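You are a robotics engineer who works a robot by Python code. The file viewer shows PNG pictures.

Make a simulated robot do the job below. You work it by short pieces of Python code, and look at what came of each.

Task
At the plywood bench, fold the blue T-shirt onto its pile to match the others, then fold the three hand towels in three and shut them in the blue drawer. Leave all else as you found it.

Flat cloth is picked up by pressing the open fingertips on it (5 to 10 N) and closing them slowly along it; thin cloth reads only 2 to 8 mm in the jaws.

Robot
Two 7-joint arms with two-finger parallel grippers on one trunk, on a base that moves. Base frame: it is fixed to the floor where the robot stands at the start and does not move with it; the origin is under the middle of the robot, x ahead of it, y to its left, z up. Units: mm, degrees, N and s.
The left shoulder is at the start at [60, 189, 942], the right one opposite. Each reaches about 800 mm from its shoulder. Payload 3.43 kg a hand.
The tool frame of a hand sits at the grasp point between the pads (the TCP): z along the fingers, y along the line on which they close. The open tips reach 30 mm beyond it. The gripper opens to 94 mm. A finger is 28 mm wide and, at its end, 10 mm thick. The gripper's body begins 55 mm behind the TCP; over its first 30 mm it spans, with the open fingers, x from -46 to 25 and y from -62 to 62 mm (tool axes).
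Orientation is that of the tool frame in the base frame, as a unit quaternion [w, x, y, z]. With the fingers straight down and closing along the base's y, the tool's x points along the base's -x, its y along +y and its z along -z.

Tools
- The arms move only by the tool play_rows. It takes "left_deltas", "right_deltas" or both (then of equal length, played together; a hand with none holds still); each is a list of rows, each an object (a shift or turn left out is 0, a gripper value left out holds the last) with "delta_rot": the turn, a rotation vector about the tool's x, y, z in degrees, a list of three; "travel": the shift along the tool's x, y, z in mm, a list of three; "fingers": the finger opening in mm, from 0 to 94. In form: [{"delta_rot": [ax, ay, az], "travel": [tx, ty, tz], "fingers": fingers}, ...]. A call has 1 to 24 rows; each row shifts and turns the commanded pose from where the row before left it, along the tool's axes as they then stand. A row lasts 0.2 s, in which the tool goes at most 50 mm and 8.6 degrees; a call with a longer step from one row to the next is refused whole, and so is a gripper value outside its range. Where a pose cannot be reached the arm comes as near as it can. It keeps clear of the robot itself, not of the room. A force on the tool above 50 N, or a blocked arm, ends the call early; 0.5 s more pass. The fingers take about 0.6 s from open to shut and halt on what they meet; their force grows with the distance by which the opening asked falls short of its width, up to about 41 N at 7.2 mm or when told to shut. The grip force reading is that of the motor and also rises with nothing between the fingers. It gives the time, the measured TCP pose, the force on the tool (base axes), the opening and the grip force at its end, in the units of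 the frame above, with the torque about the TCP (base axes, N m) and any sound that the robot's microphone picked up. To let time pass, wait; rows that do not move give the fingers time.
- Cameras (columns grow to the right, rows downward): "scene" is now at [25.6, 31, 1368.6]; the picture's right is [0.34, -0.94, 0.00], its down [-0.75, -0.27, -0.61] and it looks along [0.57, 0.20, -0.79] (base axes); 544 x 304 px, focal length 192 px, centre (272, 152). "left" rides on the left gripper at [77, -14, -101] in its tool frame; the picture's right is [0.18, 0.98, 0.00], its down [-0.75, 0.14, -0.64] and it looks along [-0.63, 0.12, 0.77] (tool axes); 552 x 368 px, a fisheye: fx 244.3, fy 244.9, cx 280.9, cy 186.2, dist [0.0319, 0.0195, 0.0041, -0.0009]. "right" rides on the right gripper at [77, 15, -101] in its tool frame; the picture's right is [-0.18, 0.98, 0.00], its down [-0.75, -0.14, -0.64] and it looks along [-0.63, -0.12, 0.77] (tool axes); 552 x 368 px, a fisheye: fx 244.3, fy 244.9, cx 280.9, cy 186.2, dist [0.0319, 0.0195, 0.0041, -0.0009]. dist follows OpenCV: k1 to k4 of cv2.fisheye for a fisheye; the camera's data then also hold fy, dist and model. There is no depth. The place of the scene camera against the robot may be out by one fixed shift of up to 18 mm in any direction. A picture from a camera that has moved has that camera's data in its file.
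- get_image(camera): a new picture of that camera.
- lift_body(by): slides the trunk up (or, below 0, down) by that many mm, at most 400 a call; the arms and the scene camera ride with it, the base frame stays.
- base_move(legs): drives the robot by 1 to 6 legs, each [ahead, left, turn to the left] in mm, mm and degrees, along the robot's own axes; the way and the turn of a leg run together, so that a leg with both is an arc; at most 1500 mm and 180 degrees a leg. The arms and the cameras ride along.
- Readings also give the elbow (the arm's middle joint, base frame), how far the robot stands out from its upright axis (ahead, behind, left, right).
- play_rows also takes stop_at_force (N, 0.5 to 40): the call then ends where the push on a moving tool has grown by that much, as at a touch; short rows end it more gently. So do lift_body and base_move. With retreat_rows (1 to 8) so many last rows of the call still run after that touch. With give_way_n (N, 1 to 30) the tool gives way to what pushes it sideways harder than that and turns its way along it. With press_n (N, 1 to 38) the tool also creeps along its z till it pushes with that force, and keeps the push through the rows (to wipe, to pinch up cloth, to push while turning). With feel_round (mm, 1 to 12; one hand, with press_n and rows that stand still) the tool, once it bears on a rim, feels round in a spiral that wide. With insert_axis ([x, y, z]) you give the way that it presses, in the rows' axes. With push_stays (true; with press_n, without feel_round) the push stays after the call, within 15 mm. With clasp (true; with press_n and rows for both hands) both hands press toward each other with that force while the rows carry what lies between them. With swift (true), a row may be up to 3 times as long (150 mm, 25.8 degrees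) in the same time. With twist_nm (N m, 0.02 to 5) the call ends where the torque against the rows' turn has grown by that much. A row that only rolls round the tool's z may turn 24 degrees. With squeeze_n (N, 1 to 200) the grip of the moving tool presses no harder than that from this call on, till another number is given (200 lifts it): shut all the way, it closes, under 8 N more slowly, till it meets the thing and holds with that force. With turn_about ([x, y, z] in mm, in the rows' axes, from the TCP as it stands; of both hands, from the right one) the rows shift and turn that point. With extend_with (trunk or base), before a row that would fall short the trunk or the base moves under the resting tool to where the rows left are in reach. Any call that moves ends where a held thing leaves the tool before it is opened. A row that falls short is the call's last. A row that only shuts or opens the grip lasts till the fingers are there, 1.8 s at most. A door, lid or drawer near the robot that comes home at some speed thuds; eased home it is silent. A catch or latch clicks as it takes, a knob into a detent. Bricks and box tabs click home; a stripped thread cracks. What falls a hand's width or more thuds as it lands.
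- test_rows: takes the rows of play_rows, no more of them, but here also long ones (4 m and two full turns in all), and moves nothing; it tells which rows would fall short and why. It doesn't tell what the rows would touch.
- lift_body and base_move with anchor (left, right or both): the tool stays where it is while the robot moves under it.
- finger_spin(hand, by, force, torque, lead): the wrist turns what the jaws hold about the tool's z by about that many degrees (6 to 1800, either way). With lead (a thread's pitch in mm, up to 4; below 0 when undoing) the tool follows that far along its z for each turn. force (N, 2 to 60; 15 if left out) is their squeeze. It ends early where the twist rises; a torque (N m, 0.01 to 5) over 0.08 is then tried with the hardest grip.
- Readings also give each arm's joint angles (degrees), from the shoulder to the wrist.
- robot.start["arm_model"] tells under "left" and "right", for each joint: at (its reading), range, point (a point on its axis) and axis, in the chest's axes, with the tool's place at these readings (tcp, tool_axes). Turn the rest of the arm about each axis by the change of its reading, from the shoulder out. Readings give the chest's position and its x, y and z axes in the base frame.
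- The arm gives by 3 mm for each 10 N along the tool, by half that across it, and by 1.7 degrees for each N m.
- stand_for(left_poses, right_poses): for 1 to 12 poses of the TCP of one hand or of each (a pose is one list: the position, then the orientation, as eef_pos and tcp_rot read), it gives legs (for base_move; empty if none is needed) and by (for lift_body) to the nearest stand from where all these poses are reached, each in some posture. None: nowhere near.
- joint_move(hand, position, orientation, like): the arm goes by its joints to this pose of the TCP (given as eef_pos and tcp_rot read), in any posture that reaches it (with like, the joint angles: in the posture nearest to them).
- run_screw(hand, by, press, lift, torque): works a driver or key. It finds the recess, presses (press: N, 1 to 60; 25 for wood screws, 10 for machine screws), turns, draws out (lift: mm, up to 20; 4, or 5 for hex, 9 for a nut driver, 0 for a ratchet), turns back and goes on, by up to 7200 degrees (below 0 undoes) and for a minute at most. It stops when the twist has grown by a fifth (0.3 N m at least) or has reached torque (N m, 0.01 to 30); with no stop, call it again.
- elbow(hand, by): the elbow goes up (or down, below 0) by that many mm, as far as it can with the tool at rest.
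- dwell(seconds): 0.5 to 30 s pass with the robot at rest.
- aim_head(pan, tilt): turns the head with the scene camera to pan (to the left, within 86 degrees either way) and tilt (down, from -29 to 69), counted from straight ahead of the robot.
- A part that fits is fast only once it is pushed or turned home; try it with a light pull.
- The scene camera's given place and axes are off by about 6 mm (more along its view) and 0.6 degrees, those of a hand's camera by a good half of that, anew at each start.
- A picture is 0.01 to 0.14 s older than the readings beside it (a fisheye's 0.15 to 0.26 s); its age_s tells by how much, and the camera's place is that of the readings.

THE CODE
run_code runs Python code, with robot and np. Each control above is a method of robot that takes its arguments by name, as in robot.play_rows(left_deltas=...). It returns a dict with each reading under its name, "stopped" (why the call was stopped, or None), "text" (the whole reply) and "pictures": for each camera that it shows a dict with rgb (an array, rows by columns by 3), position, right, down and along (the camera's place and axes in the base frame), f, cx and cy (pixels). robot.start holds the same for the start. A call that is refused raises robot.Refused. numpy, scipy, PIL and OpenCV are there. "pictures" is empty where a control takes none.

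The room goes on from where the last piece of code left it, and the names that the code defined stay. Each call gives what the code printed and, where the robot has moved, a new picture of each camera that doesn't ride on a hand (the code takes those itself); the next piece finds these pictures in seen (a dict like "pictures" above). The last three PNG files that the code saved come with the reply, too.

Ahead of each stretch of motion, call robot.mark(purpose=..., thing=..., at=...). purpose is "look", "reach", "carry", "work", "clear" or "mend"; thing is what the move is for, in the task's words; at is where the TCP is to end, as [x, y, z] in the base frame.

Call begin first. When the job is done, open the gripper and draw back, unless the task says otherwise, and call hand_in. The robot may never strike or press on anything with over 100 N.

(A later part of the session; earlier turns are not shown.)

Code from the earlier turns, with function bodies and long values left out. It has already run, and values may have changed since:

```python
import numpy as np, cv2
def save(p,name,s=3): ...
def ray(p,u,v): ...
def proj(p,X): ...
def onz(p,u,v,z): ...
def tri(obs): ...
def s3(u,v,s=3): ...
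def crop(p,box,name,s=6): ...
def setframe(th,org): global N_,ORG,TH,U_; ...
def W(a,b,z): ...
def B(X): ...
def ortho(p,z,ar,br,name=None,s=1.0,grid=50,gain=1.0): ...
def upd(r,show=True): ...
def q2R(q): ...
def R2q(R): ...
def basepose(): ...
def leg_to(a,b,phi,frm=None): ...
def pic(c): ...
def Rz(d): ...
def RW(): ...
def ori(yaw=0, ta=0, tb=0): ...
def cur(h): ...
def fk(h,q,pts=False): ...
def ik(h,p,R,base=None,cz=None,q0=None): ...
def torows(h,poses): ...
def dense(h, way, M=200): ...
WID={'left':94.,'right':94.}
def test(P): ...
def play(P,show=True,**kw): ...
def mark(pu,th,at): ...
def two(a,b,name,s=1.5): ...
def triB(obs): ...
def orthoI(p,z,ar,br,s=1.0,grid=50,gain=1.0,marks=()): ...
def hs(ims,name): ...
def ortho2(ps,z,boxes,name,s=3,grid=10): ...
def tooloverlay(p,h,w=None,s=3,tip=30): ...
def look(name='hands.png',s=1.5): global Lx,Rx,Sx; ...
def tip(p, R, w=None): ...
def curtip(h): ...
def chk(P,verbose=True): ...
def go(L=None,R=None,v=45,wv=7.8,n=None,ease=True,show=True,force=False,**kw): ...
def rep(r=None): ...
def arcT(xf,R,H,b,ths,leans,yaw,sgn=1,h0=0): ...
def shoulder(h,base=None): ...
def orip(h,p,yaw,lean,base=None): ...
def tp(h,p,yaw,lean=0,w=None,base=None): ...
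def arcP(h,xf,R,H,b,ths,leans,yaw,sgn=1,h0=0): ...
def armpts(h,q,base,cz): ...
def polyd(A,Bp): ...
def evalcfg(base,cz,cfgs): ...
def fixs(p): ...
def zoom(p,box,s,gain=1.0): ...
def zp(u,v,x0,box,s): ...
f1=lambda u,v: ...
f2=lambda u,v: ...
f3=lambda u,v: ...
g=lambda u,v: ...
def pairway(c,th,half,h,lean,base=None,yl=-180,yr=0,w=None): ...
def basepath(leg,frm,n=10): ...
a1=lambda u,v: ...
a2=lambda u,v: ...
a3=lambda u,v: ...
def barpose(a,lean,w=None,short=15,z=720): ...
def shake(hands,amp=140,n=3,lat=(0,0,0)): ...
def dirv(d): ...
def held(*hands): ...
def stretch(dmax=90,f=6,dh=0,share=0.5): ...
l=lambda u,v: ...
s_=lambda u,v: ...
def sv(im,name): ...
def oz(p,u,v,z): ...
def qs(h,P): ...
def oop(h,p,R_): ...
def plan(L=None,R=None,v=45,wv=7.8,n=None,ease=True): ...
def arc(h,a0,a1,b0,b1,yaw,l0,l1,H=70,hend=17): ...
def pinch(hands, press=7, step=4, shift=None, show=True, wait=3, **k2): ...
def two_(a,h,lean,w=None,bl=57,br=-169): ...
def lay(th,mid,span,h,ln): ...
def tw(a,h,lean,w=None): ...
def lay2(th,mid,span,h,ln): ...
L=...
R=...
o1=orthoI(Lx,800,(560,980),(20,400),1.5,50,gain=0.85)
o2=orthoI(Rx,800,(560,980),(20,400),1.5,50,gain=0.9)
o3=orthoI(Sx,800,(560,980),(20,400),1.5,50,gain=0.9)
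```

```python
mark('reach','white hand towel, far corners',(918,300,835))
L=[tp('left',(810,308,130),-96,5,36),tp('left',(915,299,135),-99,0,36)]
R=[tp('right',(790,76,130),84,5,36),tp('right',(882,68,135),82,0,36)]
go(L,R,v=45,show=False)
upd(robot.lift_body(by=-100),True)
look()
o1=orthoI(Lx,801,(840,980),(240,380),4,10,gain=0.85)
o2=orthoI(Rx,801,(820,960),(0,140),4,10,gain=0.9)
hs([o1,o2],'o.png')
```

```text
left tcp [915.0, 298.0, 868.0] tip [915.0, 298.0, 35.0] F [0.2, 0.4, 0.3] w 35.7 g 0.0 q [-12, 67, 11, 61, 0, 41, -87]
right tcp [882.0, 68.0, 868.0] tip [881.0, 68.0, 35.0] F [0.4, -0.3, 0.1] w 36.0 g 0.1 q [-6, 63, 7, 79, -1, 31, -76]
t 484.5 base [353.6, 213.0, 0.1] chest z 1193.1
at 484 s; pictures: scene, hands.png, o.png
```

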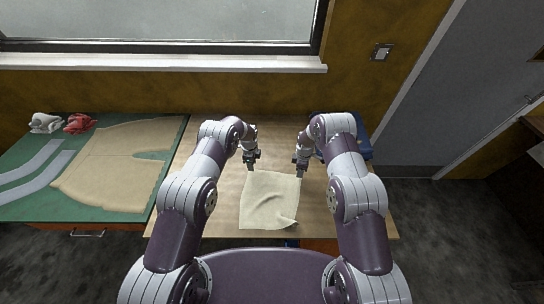

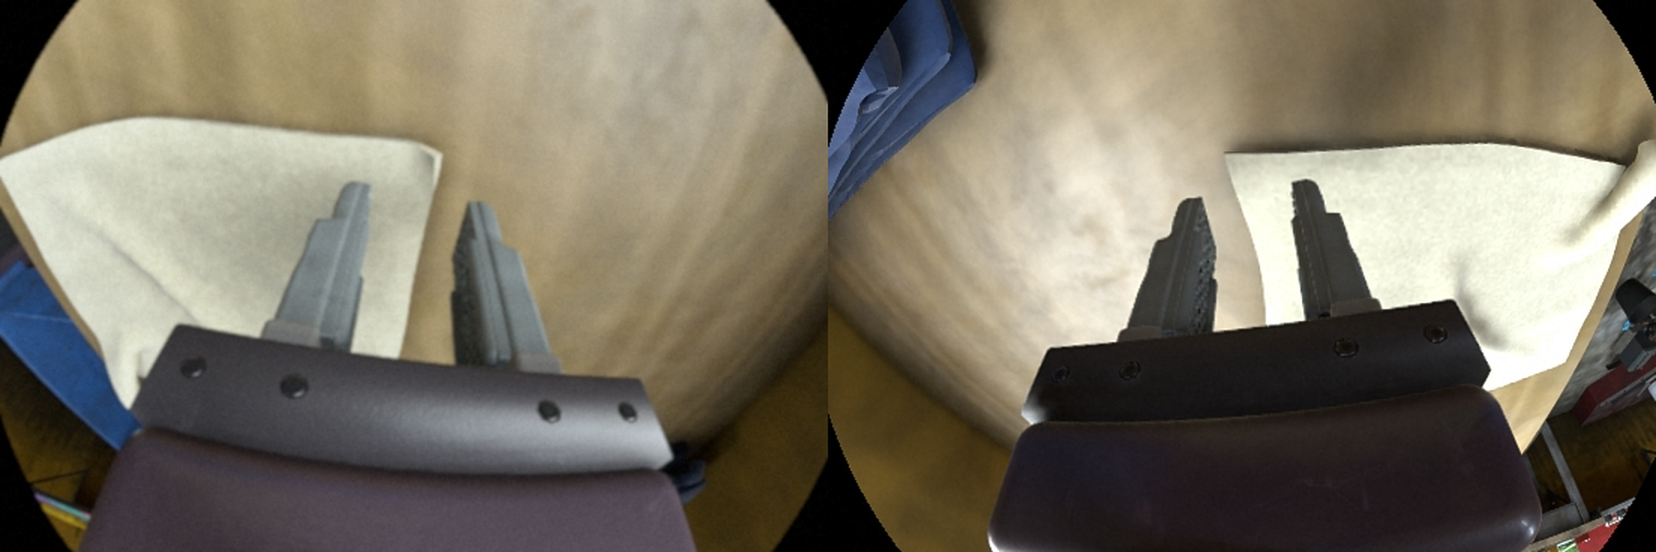

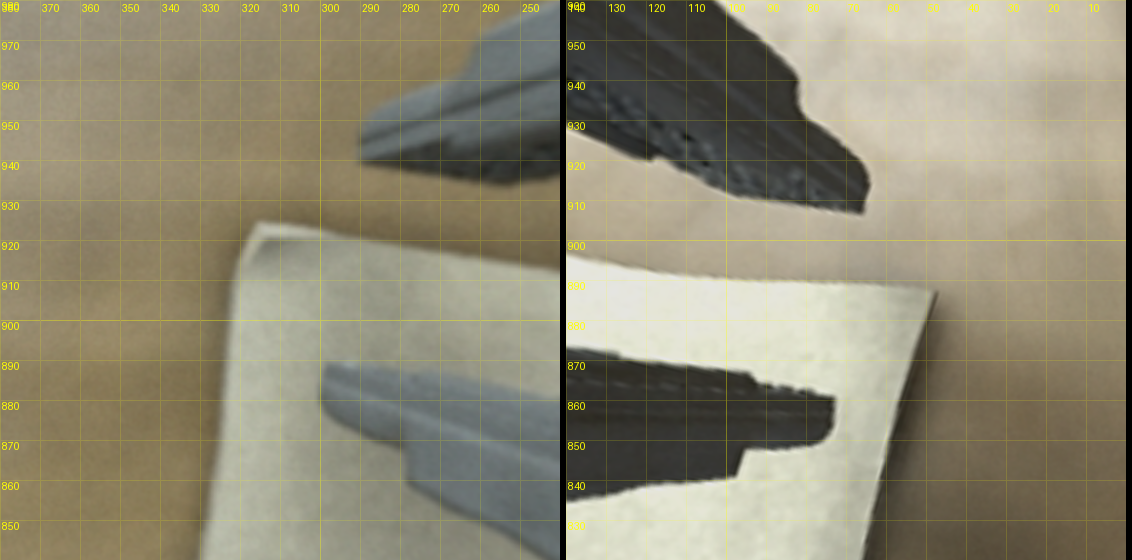

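```python
go([tp('left',(918,302,11),-98,-1.2,36)],[tp('right',(885,68,11),84,-1.2,36)],v=22,show=False)
pinch(['left','right'],press=7,shift={'left':(-11,1.5,0),'right':(-11,1.2,0)},wait=4,squeeze_n=35)
look()
```

```text
left tcp [908.0, 305.0, 834.0] tip [907.0, 305.0, 1.0] F [-0.2, 1.8, 9.4] w 2.9 g 39.1 q [-11, 71, 12, 59, 0, 39, -87]
right tcp [876.0, 70.0, 835.0] tip [876.0, 70.0, 2.0] F [1.5, 0.4, 5.9] w 2.9 g 41.0 q [-6, 67, 8, 76, 0, 29, -78]
t 488.3 base [353.6, 213.0, 0.1] chest z 1193.4
at 488 s; pictures: scene, hands.png
```

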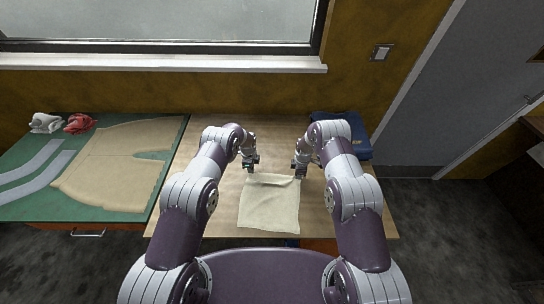

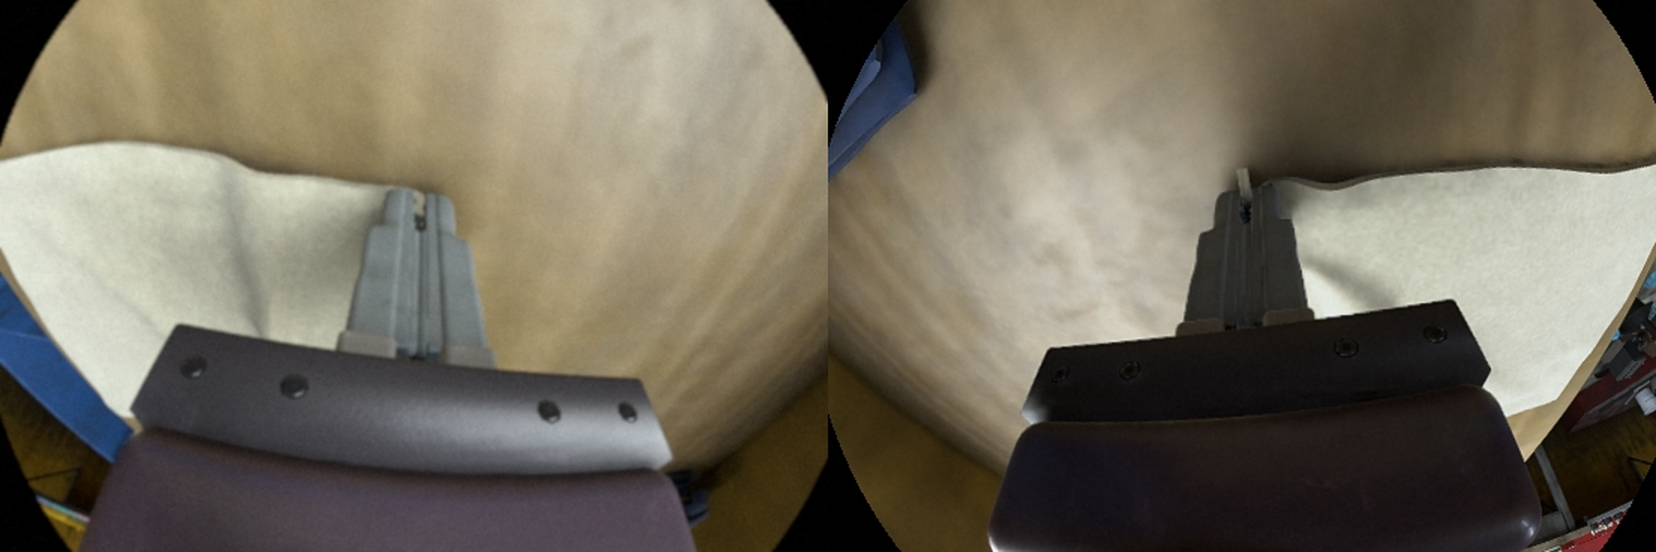

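```python
held('left','right')
mark('work','white hand towel, draw it square',(940,308,843))
go([tp('left',(922,306,10),-94,3),tp('left',(942,309,11),-90,6)],[tp('right',(905,70,10),87,3),tp('right',(942,72,11),90,6)],v=16)
held('left','right')
look()
sv(orthoI(Sx,800,(580,1000),(0,430),2.0,50),'o.png')
```

```text
left tcp [938.0, 308.0, 839.0] tip [941.0, 308.0, 6.0] F [0.1, -0.5, 1.0] w 2.6 g 38.4 q [-10, 71, 12, 58, 0, 34, -80]
right tcp [937.0, 71.0, 841.0] tip [940.0, 71.0, 8.0] F [-0.1, 0.6, 0.2] w 2.6 g 40.6 q [-5, 73, 4, 65, 0, 32, -85]
t 489.9 base [353.6, 213.0, 0.1] chest z 1193.2
   err left [-0.7 -1.3 -4.5] [ 0.2  0.4 -0.4]
   err right [-1.6 -0.8 -3. ] [-0.1  0.4  0. ]
at 490 s; pictures: scene, hands.png, o.png
```

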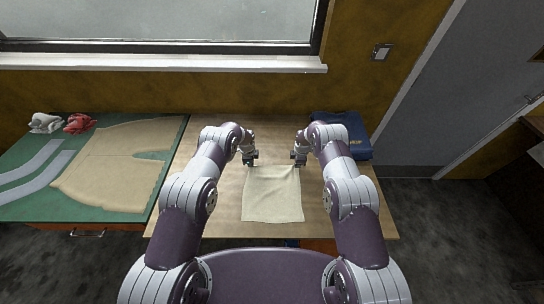

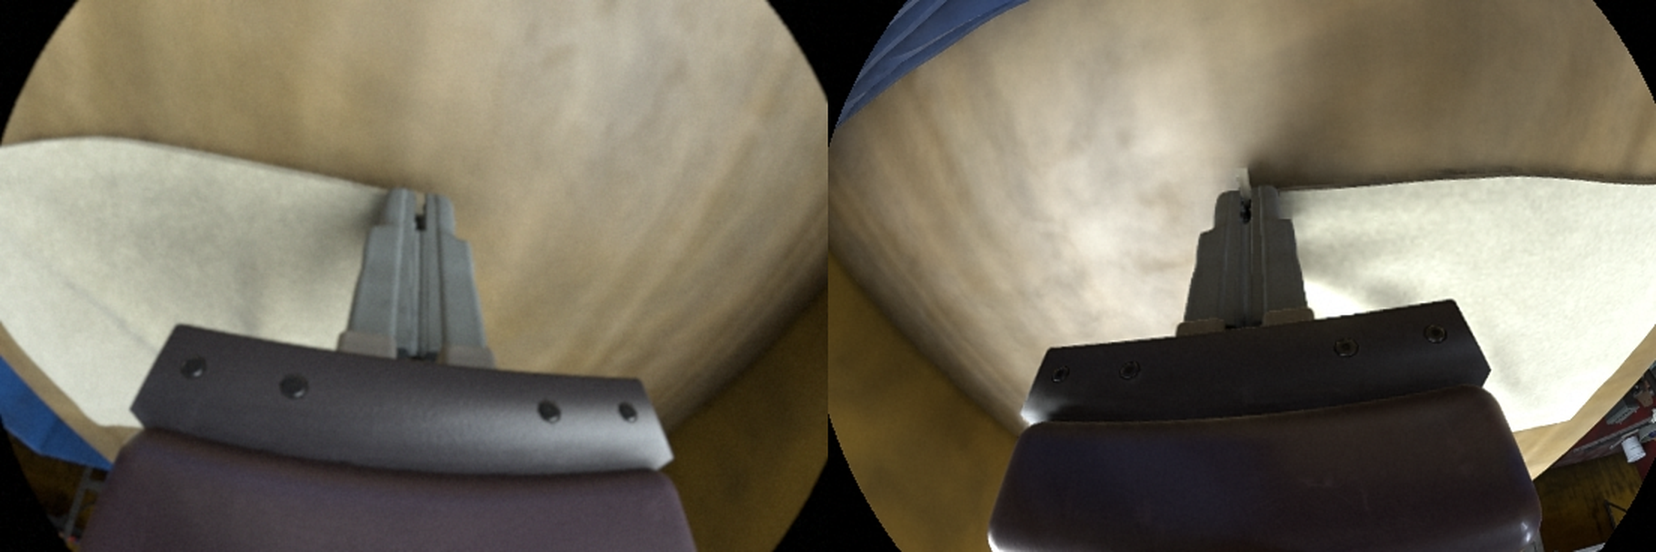

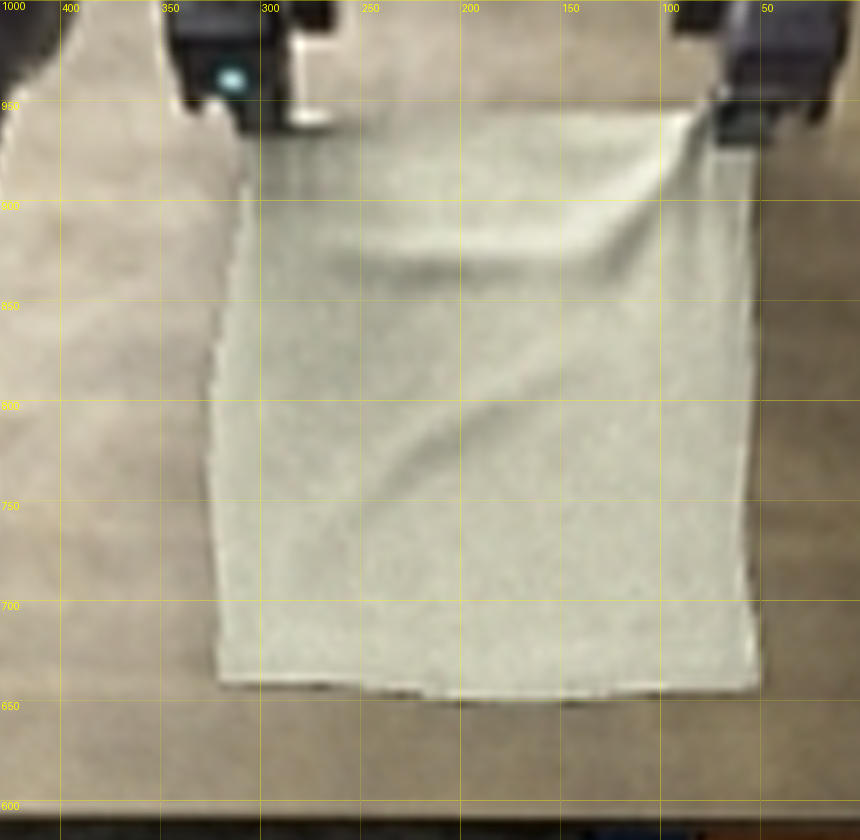

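```python
mark('work','white hand towel, fold the far third',(775,320,850))
L=arc('left',941,775,308,319,-90,6,-12); R=arc('right',940,775,71,82,90,6,-12)
go(L,R,v=26)
held('left','right')
look()
sv(orthoI(Sx,802,(580,1000),(0,430),2.0,50),'o.png')
```

```text
left tcp [781.0, 317.0, 850.0] tip [775.0, 319.0, 17.0] F [0.7, -0.5, 1.1] w 2.6 g 37.4 q [-13, 53, 24, 83, 0, 32, -77]
right tcp [780.0, 83.0, 848.0] tip [774.0, 82.0, 16.0] F [-0.5, 0.5, 1.3] w 2.6 g 40.9 q [-9, 57, 15, 90, 0, 30, -81]
t 492.4 base [353.6, 213.0, 0.1] chest z 1193.2
   err left [-0.3 -0.2  0.4] [ 0.  -0.3  0.2]
   err right [-1.2  0.4 -0.8] [ 0.  -0.2  0. ]
at 492 s; pictures: scene, hands.png, o.png
```

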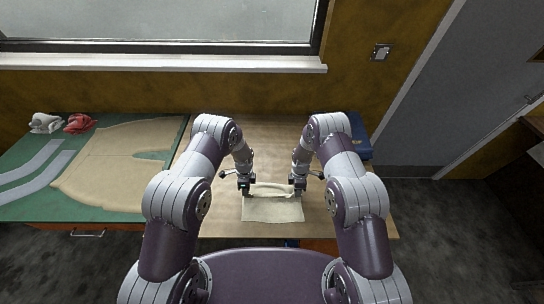

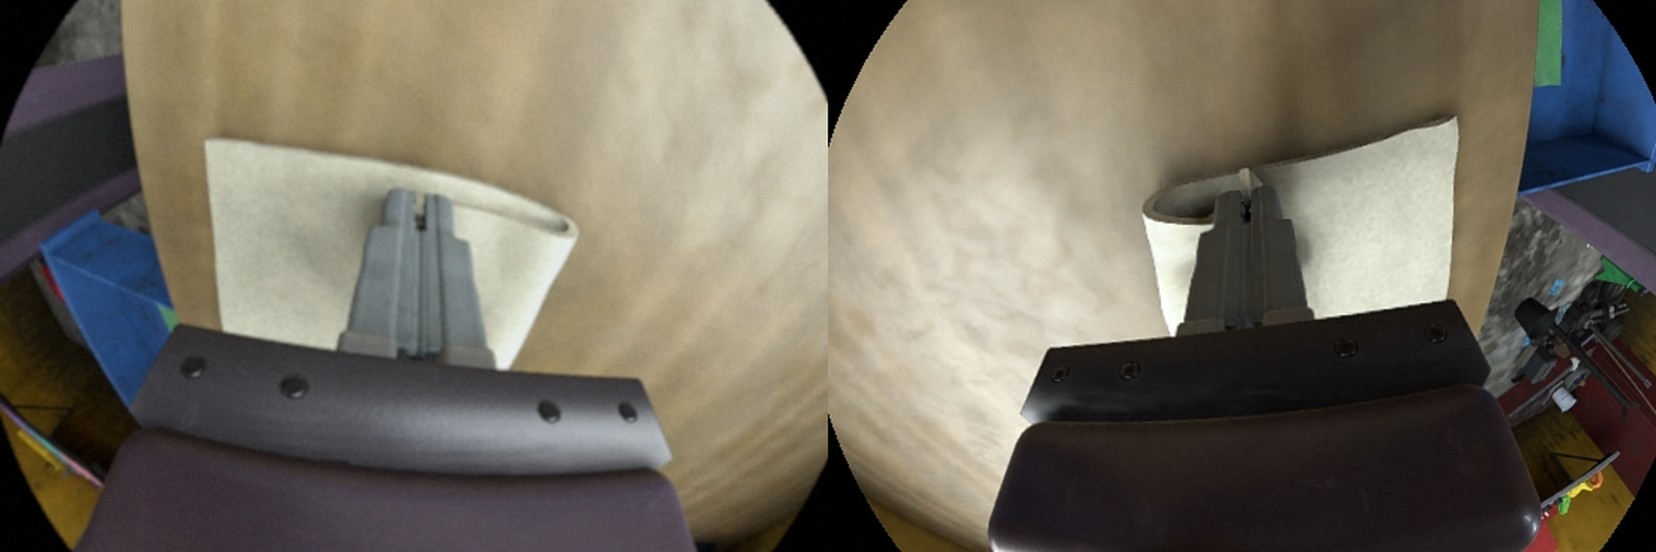

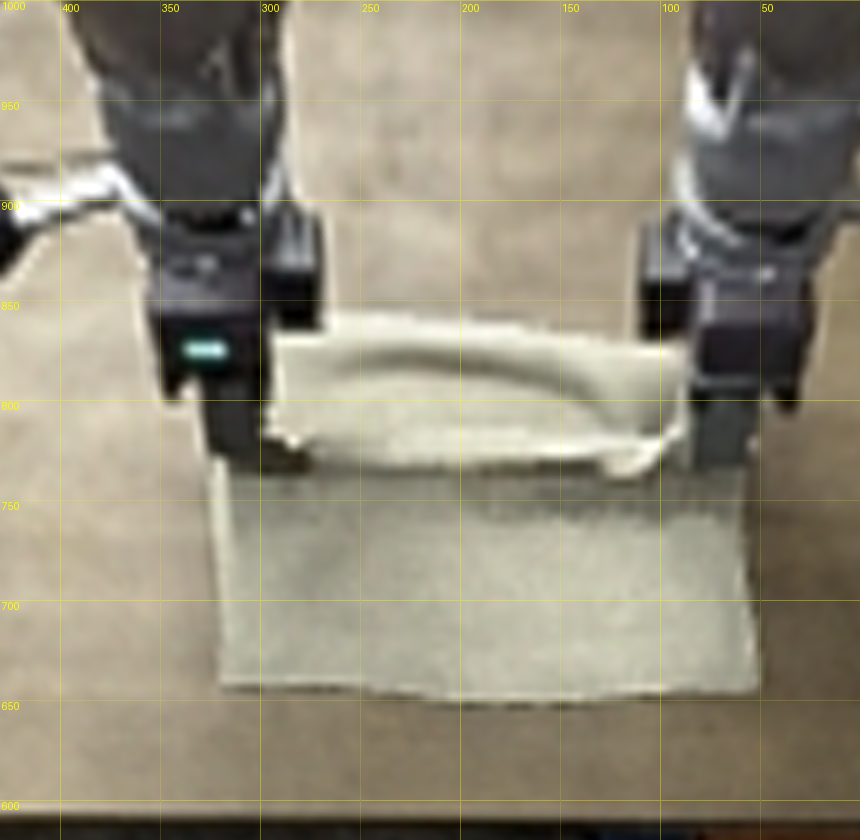

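```python
for z in (800,806,812):
    print(z,'creaseL',oz(Lx,577/1.5,230/1.5,z),'creaseR',oz(Rx,(1143-828)/1.5,210/1.5,z))
print('nearL',oz(Lx,206/1.5,140/1.5,801),'nearR',oz(Rx,(1456-828)/1.5,118/1.5,801))
hs([zoom(Lx,(240,100,400,200),5,1.0),zoom(Rx,(195,90,355,190),5,1.2)],'z.png')
o1=orthoI(Lx,803,(630,880),(200,400),3,50,gain=0.85)
o2=orthoI(Rx,803,(630,880),(0,200),3,50,gain=0.9)
hs([o1,o2],'o.png')
```

```text
800 creaseL [845. 327. 800.] creaseR [817.  73. 800.]
806 creaseL [843. 329. 806.] creaseR [816.  70. 806.]
812 creaseL [840. 332. 812.] creaseR [815.  68. 812.]
nearL [651. 327. 801.] nearR [657.  61. 801.]
at 492 s; pictures: z.png, o.png
```

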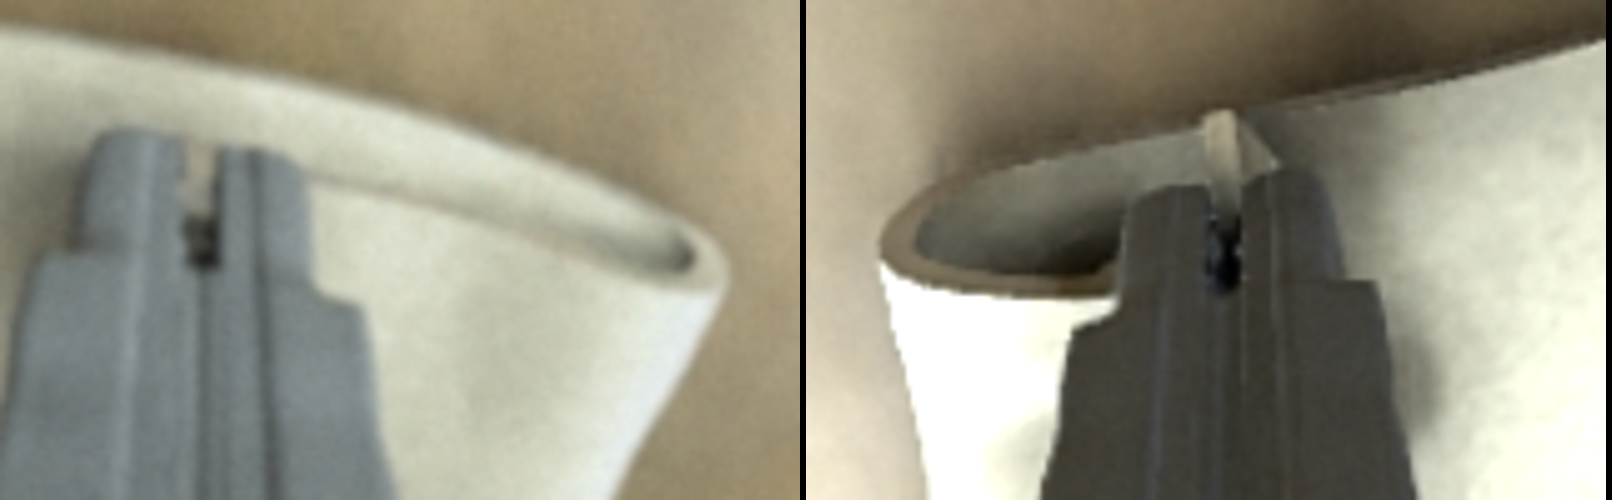

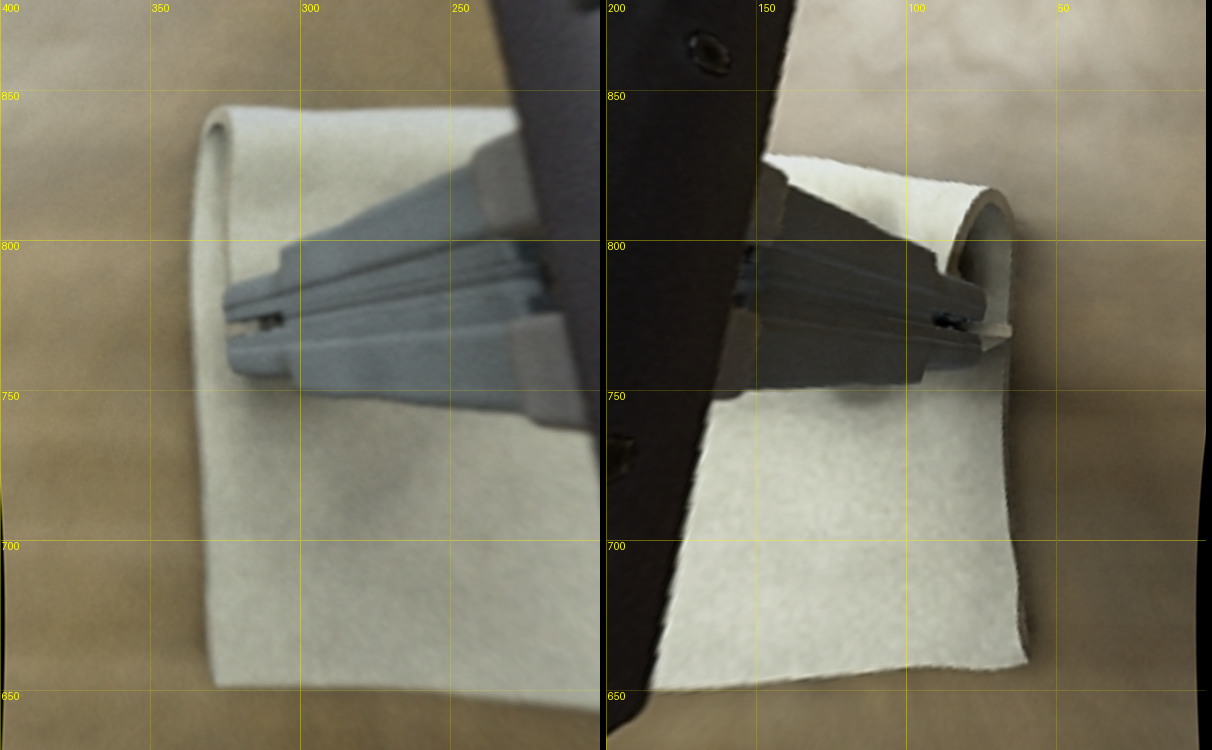

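```python
def avg(cam,n=6):
    ps=[pic(cam) for _ in range(n)]; p=dict(ps[0]); p['rgb']=np.mean([q['rgb'] for q in ps],axis=0).astype(np.uint8); return p
Ra=avg('right'); Sa=avg('scene')
sv(zoom(Ra,(200,95,340,235),7,1.6),'z.png')
sv(zoom(Sa,(235,170,315,230),16,1.0),'z2.png')
```

```text
at 492 s; pictures: z.png, z2.png
```

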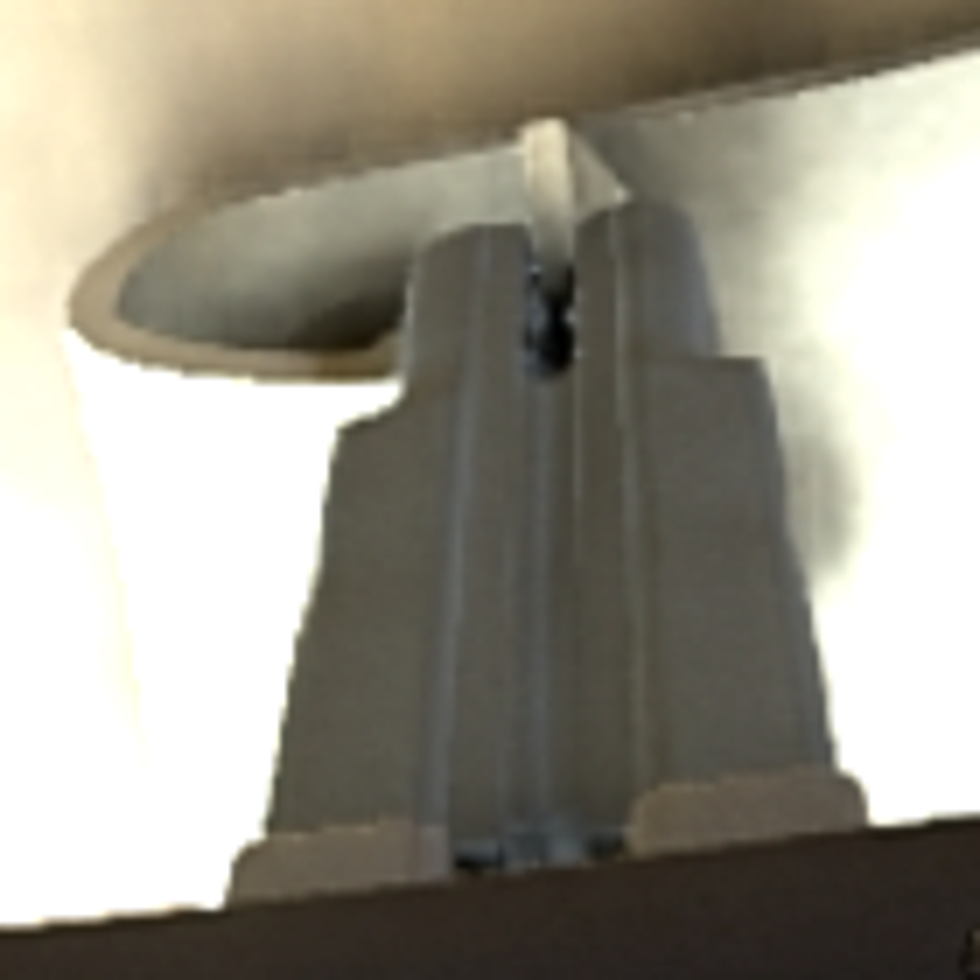

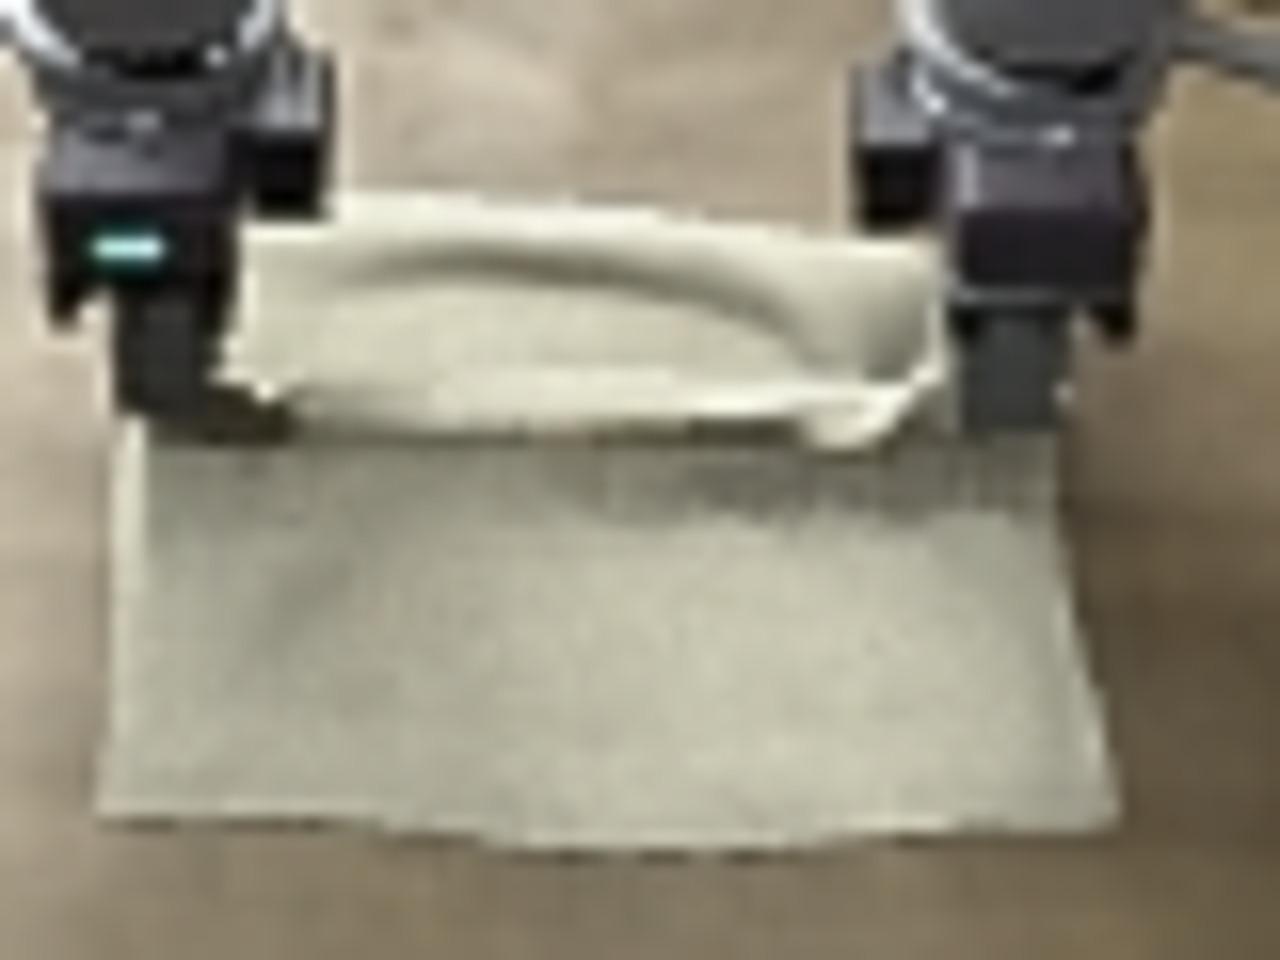

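```python
mark('mend','white hand towel, hang the looped flap straight',(825,319,945))
L=[tp('left',(790,319,60),-90,-2),tp('left',(822,319,118),-90,14)]
R=[tp('right',(790,83,60),90,-2),tp('right',(822,84,118),90,14)]
go(L,R,v=26)
held('left','right')
look()
sv(zoom(Sx,(235,160,315,230),12,1.0),'z2.png')
```

```text
left tcp [815.0, 321.0, 950.0] tip [822.0, 319.0, 118.0] F [0.1, 0.0, 0.3] w 2.6 g 37.4 q [-11, 29, 29, 101, 2, 8, -80]
right tcp [815.0, 83.0, 950.0] tip [822.0, 84.0, 118.0] F [0.2, -0.2, 0.4] w 2.6 g 41.1 q [-9, 34, 19, 108, -2, 6, -80]
t 494.1 base [353.6, 213.0, 0.1] chest z 1193.2
   err left [ 0.2  0.4 -0.1] [-0.1  0.3  0.1]
   err right [ 0.7 -0.  -0.3] [-0.3  0.4  0.3]
at 494 s; pictures: scene, hands.png, z2.png
```

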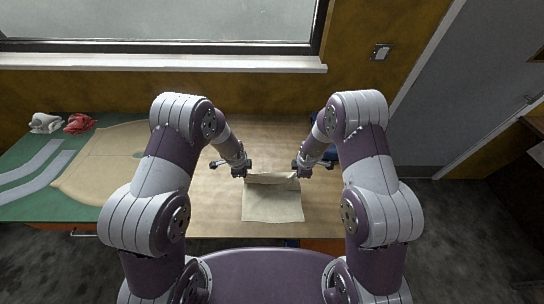

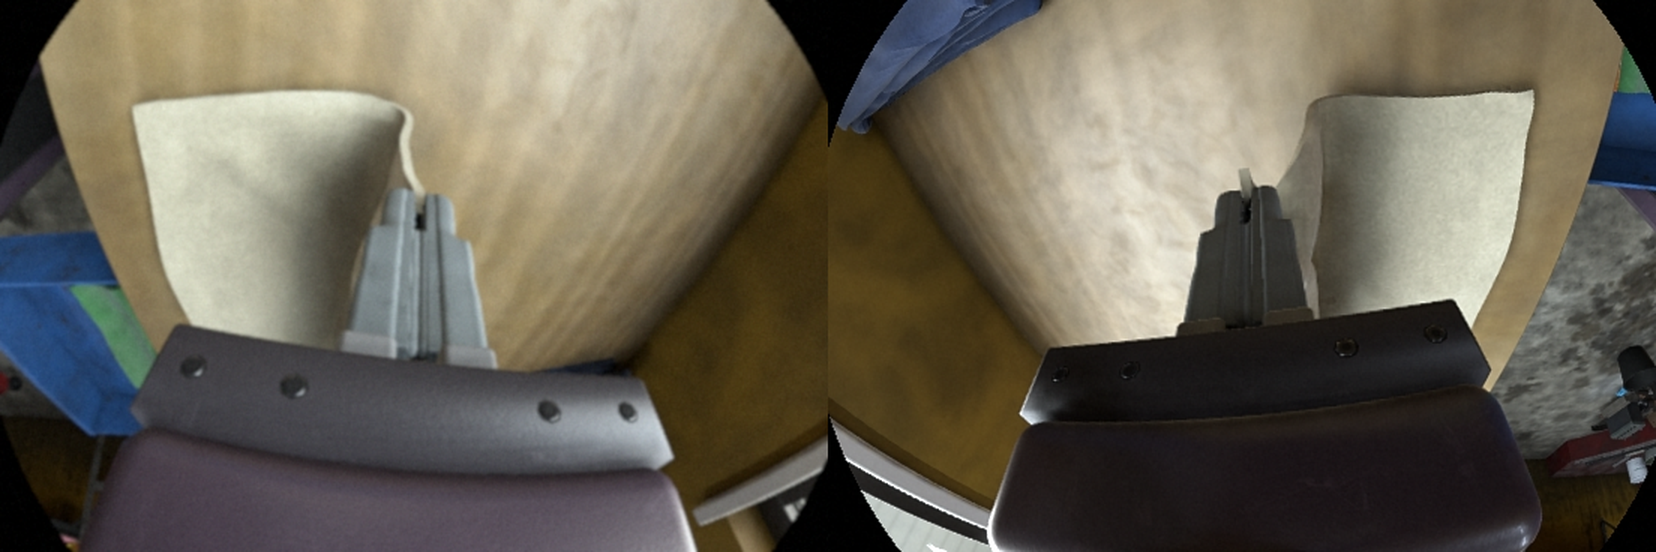

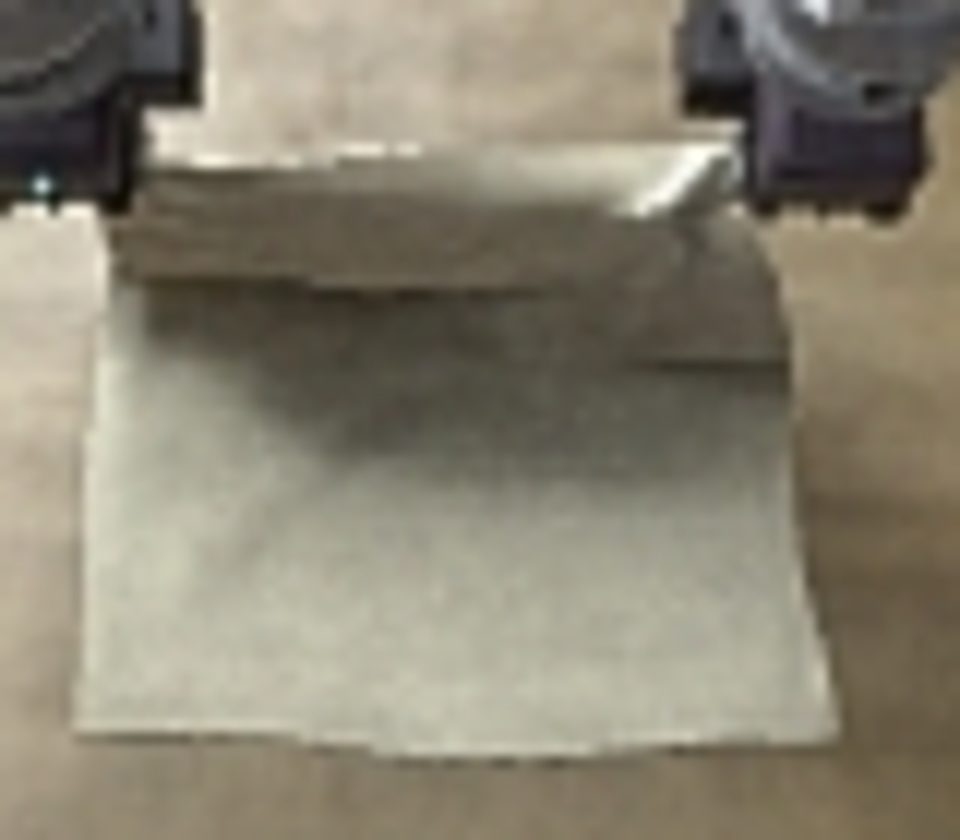

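```python
print('liftR',oz(Rx,(1325-828)/1.5,97/1.5,802),oz(Rx,(1310-828)/1.5,108/1.5,815),'nearR',oz(Rx,(1533-828)/1.5,91/1.5,801))
print('liftL',oz(Lx,385/1.5,98/1.5,802),oz(Lx,410/1.5,112/1.5,820),'nearL',oz(Lx,134/1.5,105/1.5,801))
Ra=avg('right'); La=avg('left')
hs([zoom(La,(220,45,330,225),5,1.3),zoom(Ra,(240,45,350,225),5,1.7)],'z.png')
```

```text
liftR [796.  67. 802.] [805.  70. 815.] nearR [659.  61. 801.]
liftL [822. 336. 802.] [835. 334. 820.] nearL [655. 330. 801.]
at 494 s; pictures: z.png
```

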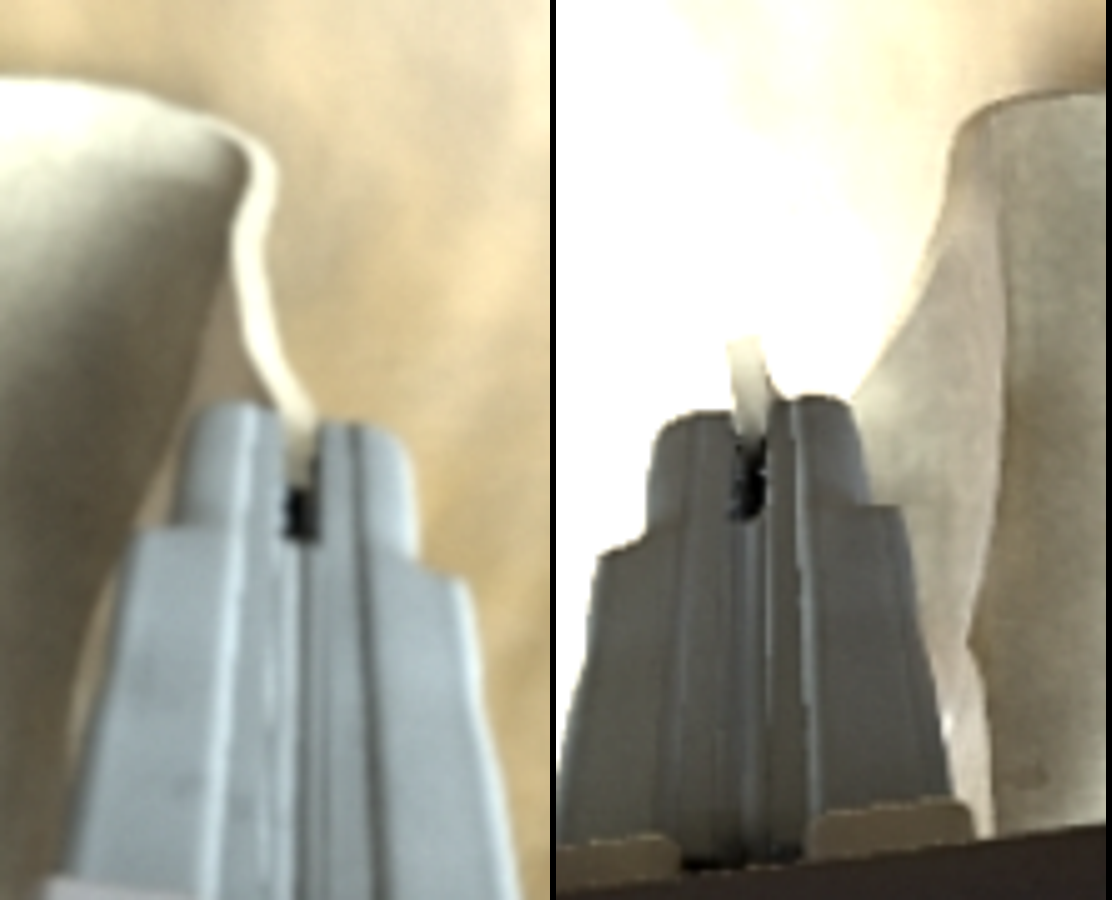

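```python
mark('work','white hand towel, fold the far third',(772,320,850))
L=[tp('left',(795,320,85),-90,18),tp('left',(777,320,48),-90,22),tp('left',(772,320,18),-90,24)]
R=[tp('right',(808,82,85),90,18),tp('right',(800,82,48),90,22),tp('right',(798,82,18),90,24)]
go(L,R,v=26)
held('left','right')
look()
sv(zoom(Sx,(235,160,315,230),12,1.0),'z2.png')
o1=orthoI(Lx,803,(630,880),(200,400),3,50,gain=0.85)
o2=orthoI(Rx,803,(630,880),(0,200),3,50,gain=0.9)
hs([o1,o2],'o.png')
```

```text
left tcp [759.0, 323.0, 848.0] tip [771.0, 321.0, 17.0] F [0.5, -1.2, 0.6] w 2.6 g 38.1 q [-13, 40, 40, 106, 0, -30, -78]
right tcp [786.0, 81.0, 848.0] tip [798.0, 82.0, 18.0] F [-0.3, 1.3, 1.3] w 2.6 g 40.7 q [-9, 46, 30, 108, 0, -29, -81]
t 495.8 base [353.6, 213.0, 0.1] chest z 1191.7
   err left [-0.7  0.7 -0.5] [ 0.1 -0.1 -0.3]
   err right [ 0.1  0.4 -0. ] [ 0.1 -0.5 -0.1]
at 496 s; pictures: scene, hands.png, z2.png, o.png
```

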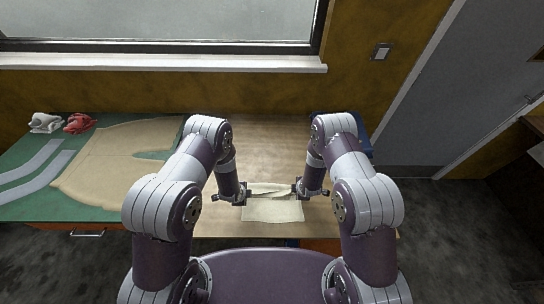

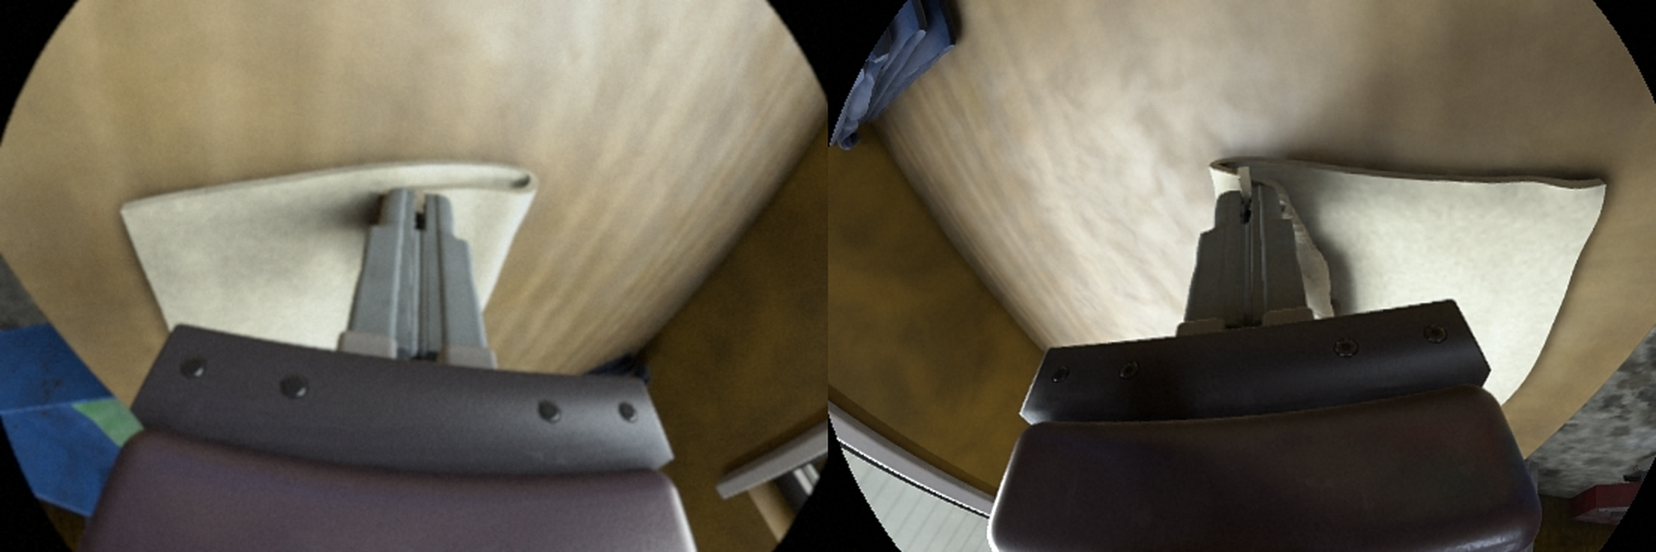

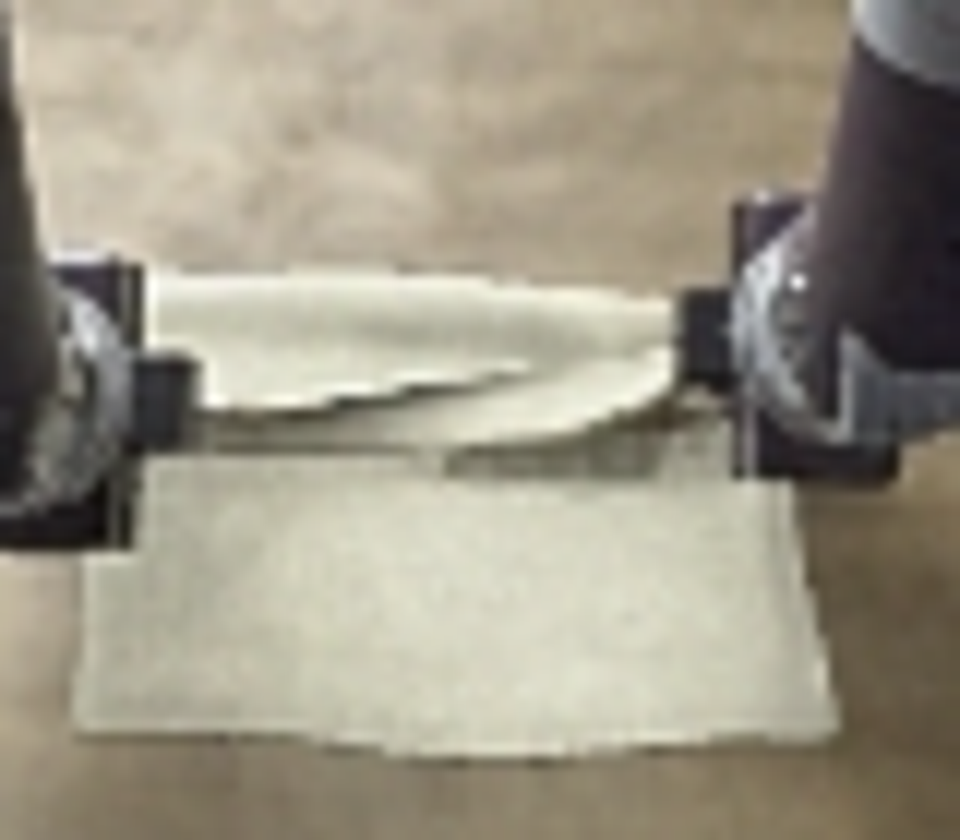

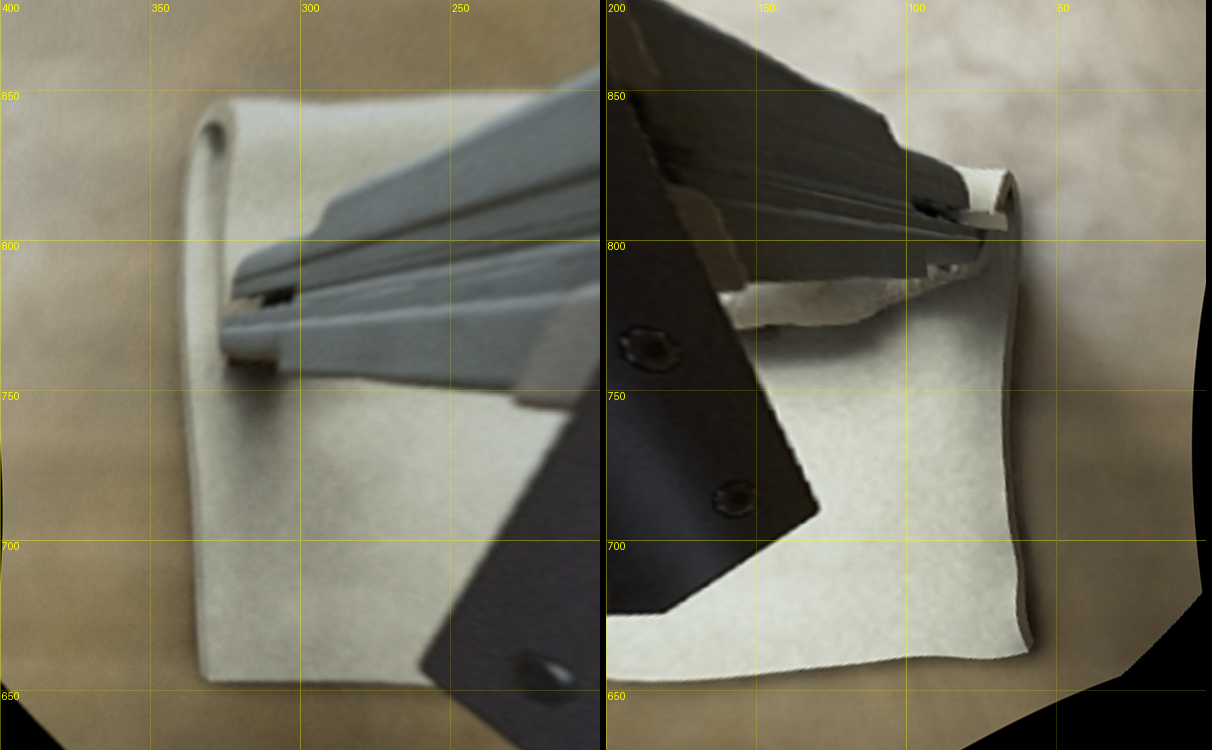

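```python
mark('clear','white hand towel, far flap',(680,313,880))
WID['left']=WID['right']=3.
L=[tp('left',(766,320,16),-90,20,14),tp('left',(747,319,19),-90,13,28),tp('left',(722,317,30),-90,8,34),tp('left',(680,314,50),-90,3,36)]
R=[tp('right',(792,82,16),90,20,14),tp('right',(765,81,18),90,13,28),tp('right',(728,80,26),90,8,34),tp('right',(684,79,50),90,3,36)]
go(L,R,v=16)
look()
o1=orthoI(Lx,803,(630,880),(200,400),2.5,50,gain=0.85)
o2=orthoI(Rx,803,(630,880),(0,200),2.5,50,gain=0.9)
hs([o1,orthoI(Sx,803,(630,880),(30,350),2.5,50,gain=0.9),o2],'o.png')
```

```text
left tcp [680.0, 314.0, 884.0] tip [681.0, 313.0, 51.0] F [0.0, 0.3, 0.2] w 36.5 g 0.1 q [-18, 31, 35, 115, 3, -4, -74]
right tcp [684.0, 79.0, 883.0] tip [685.0, 79.0, 50.0] F [0.4, -0.3, 0.5] w 36.5 g 0.0 q [-11, 35, 28, 120, -2, -7, -77]
t 498.1 base [353.6, 213.0, 0.1] chest z 1191.7
   err left [ 1.4 -0.7  0.6] [0.2 0.1 0.4]
   err right [ 1.1 -0.1  0.1] [ 0.2  0.1 -0.2]
at 498 s; pictures: scene, hands.png, o.png
```

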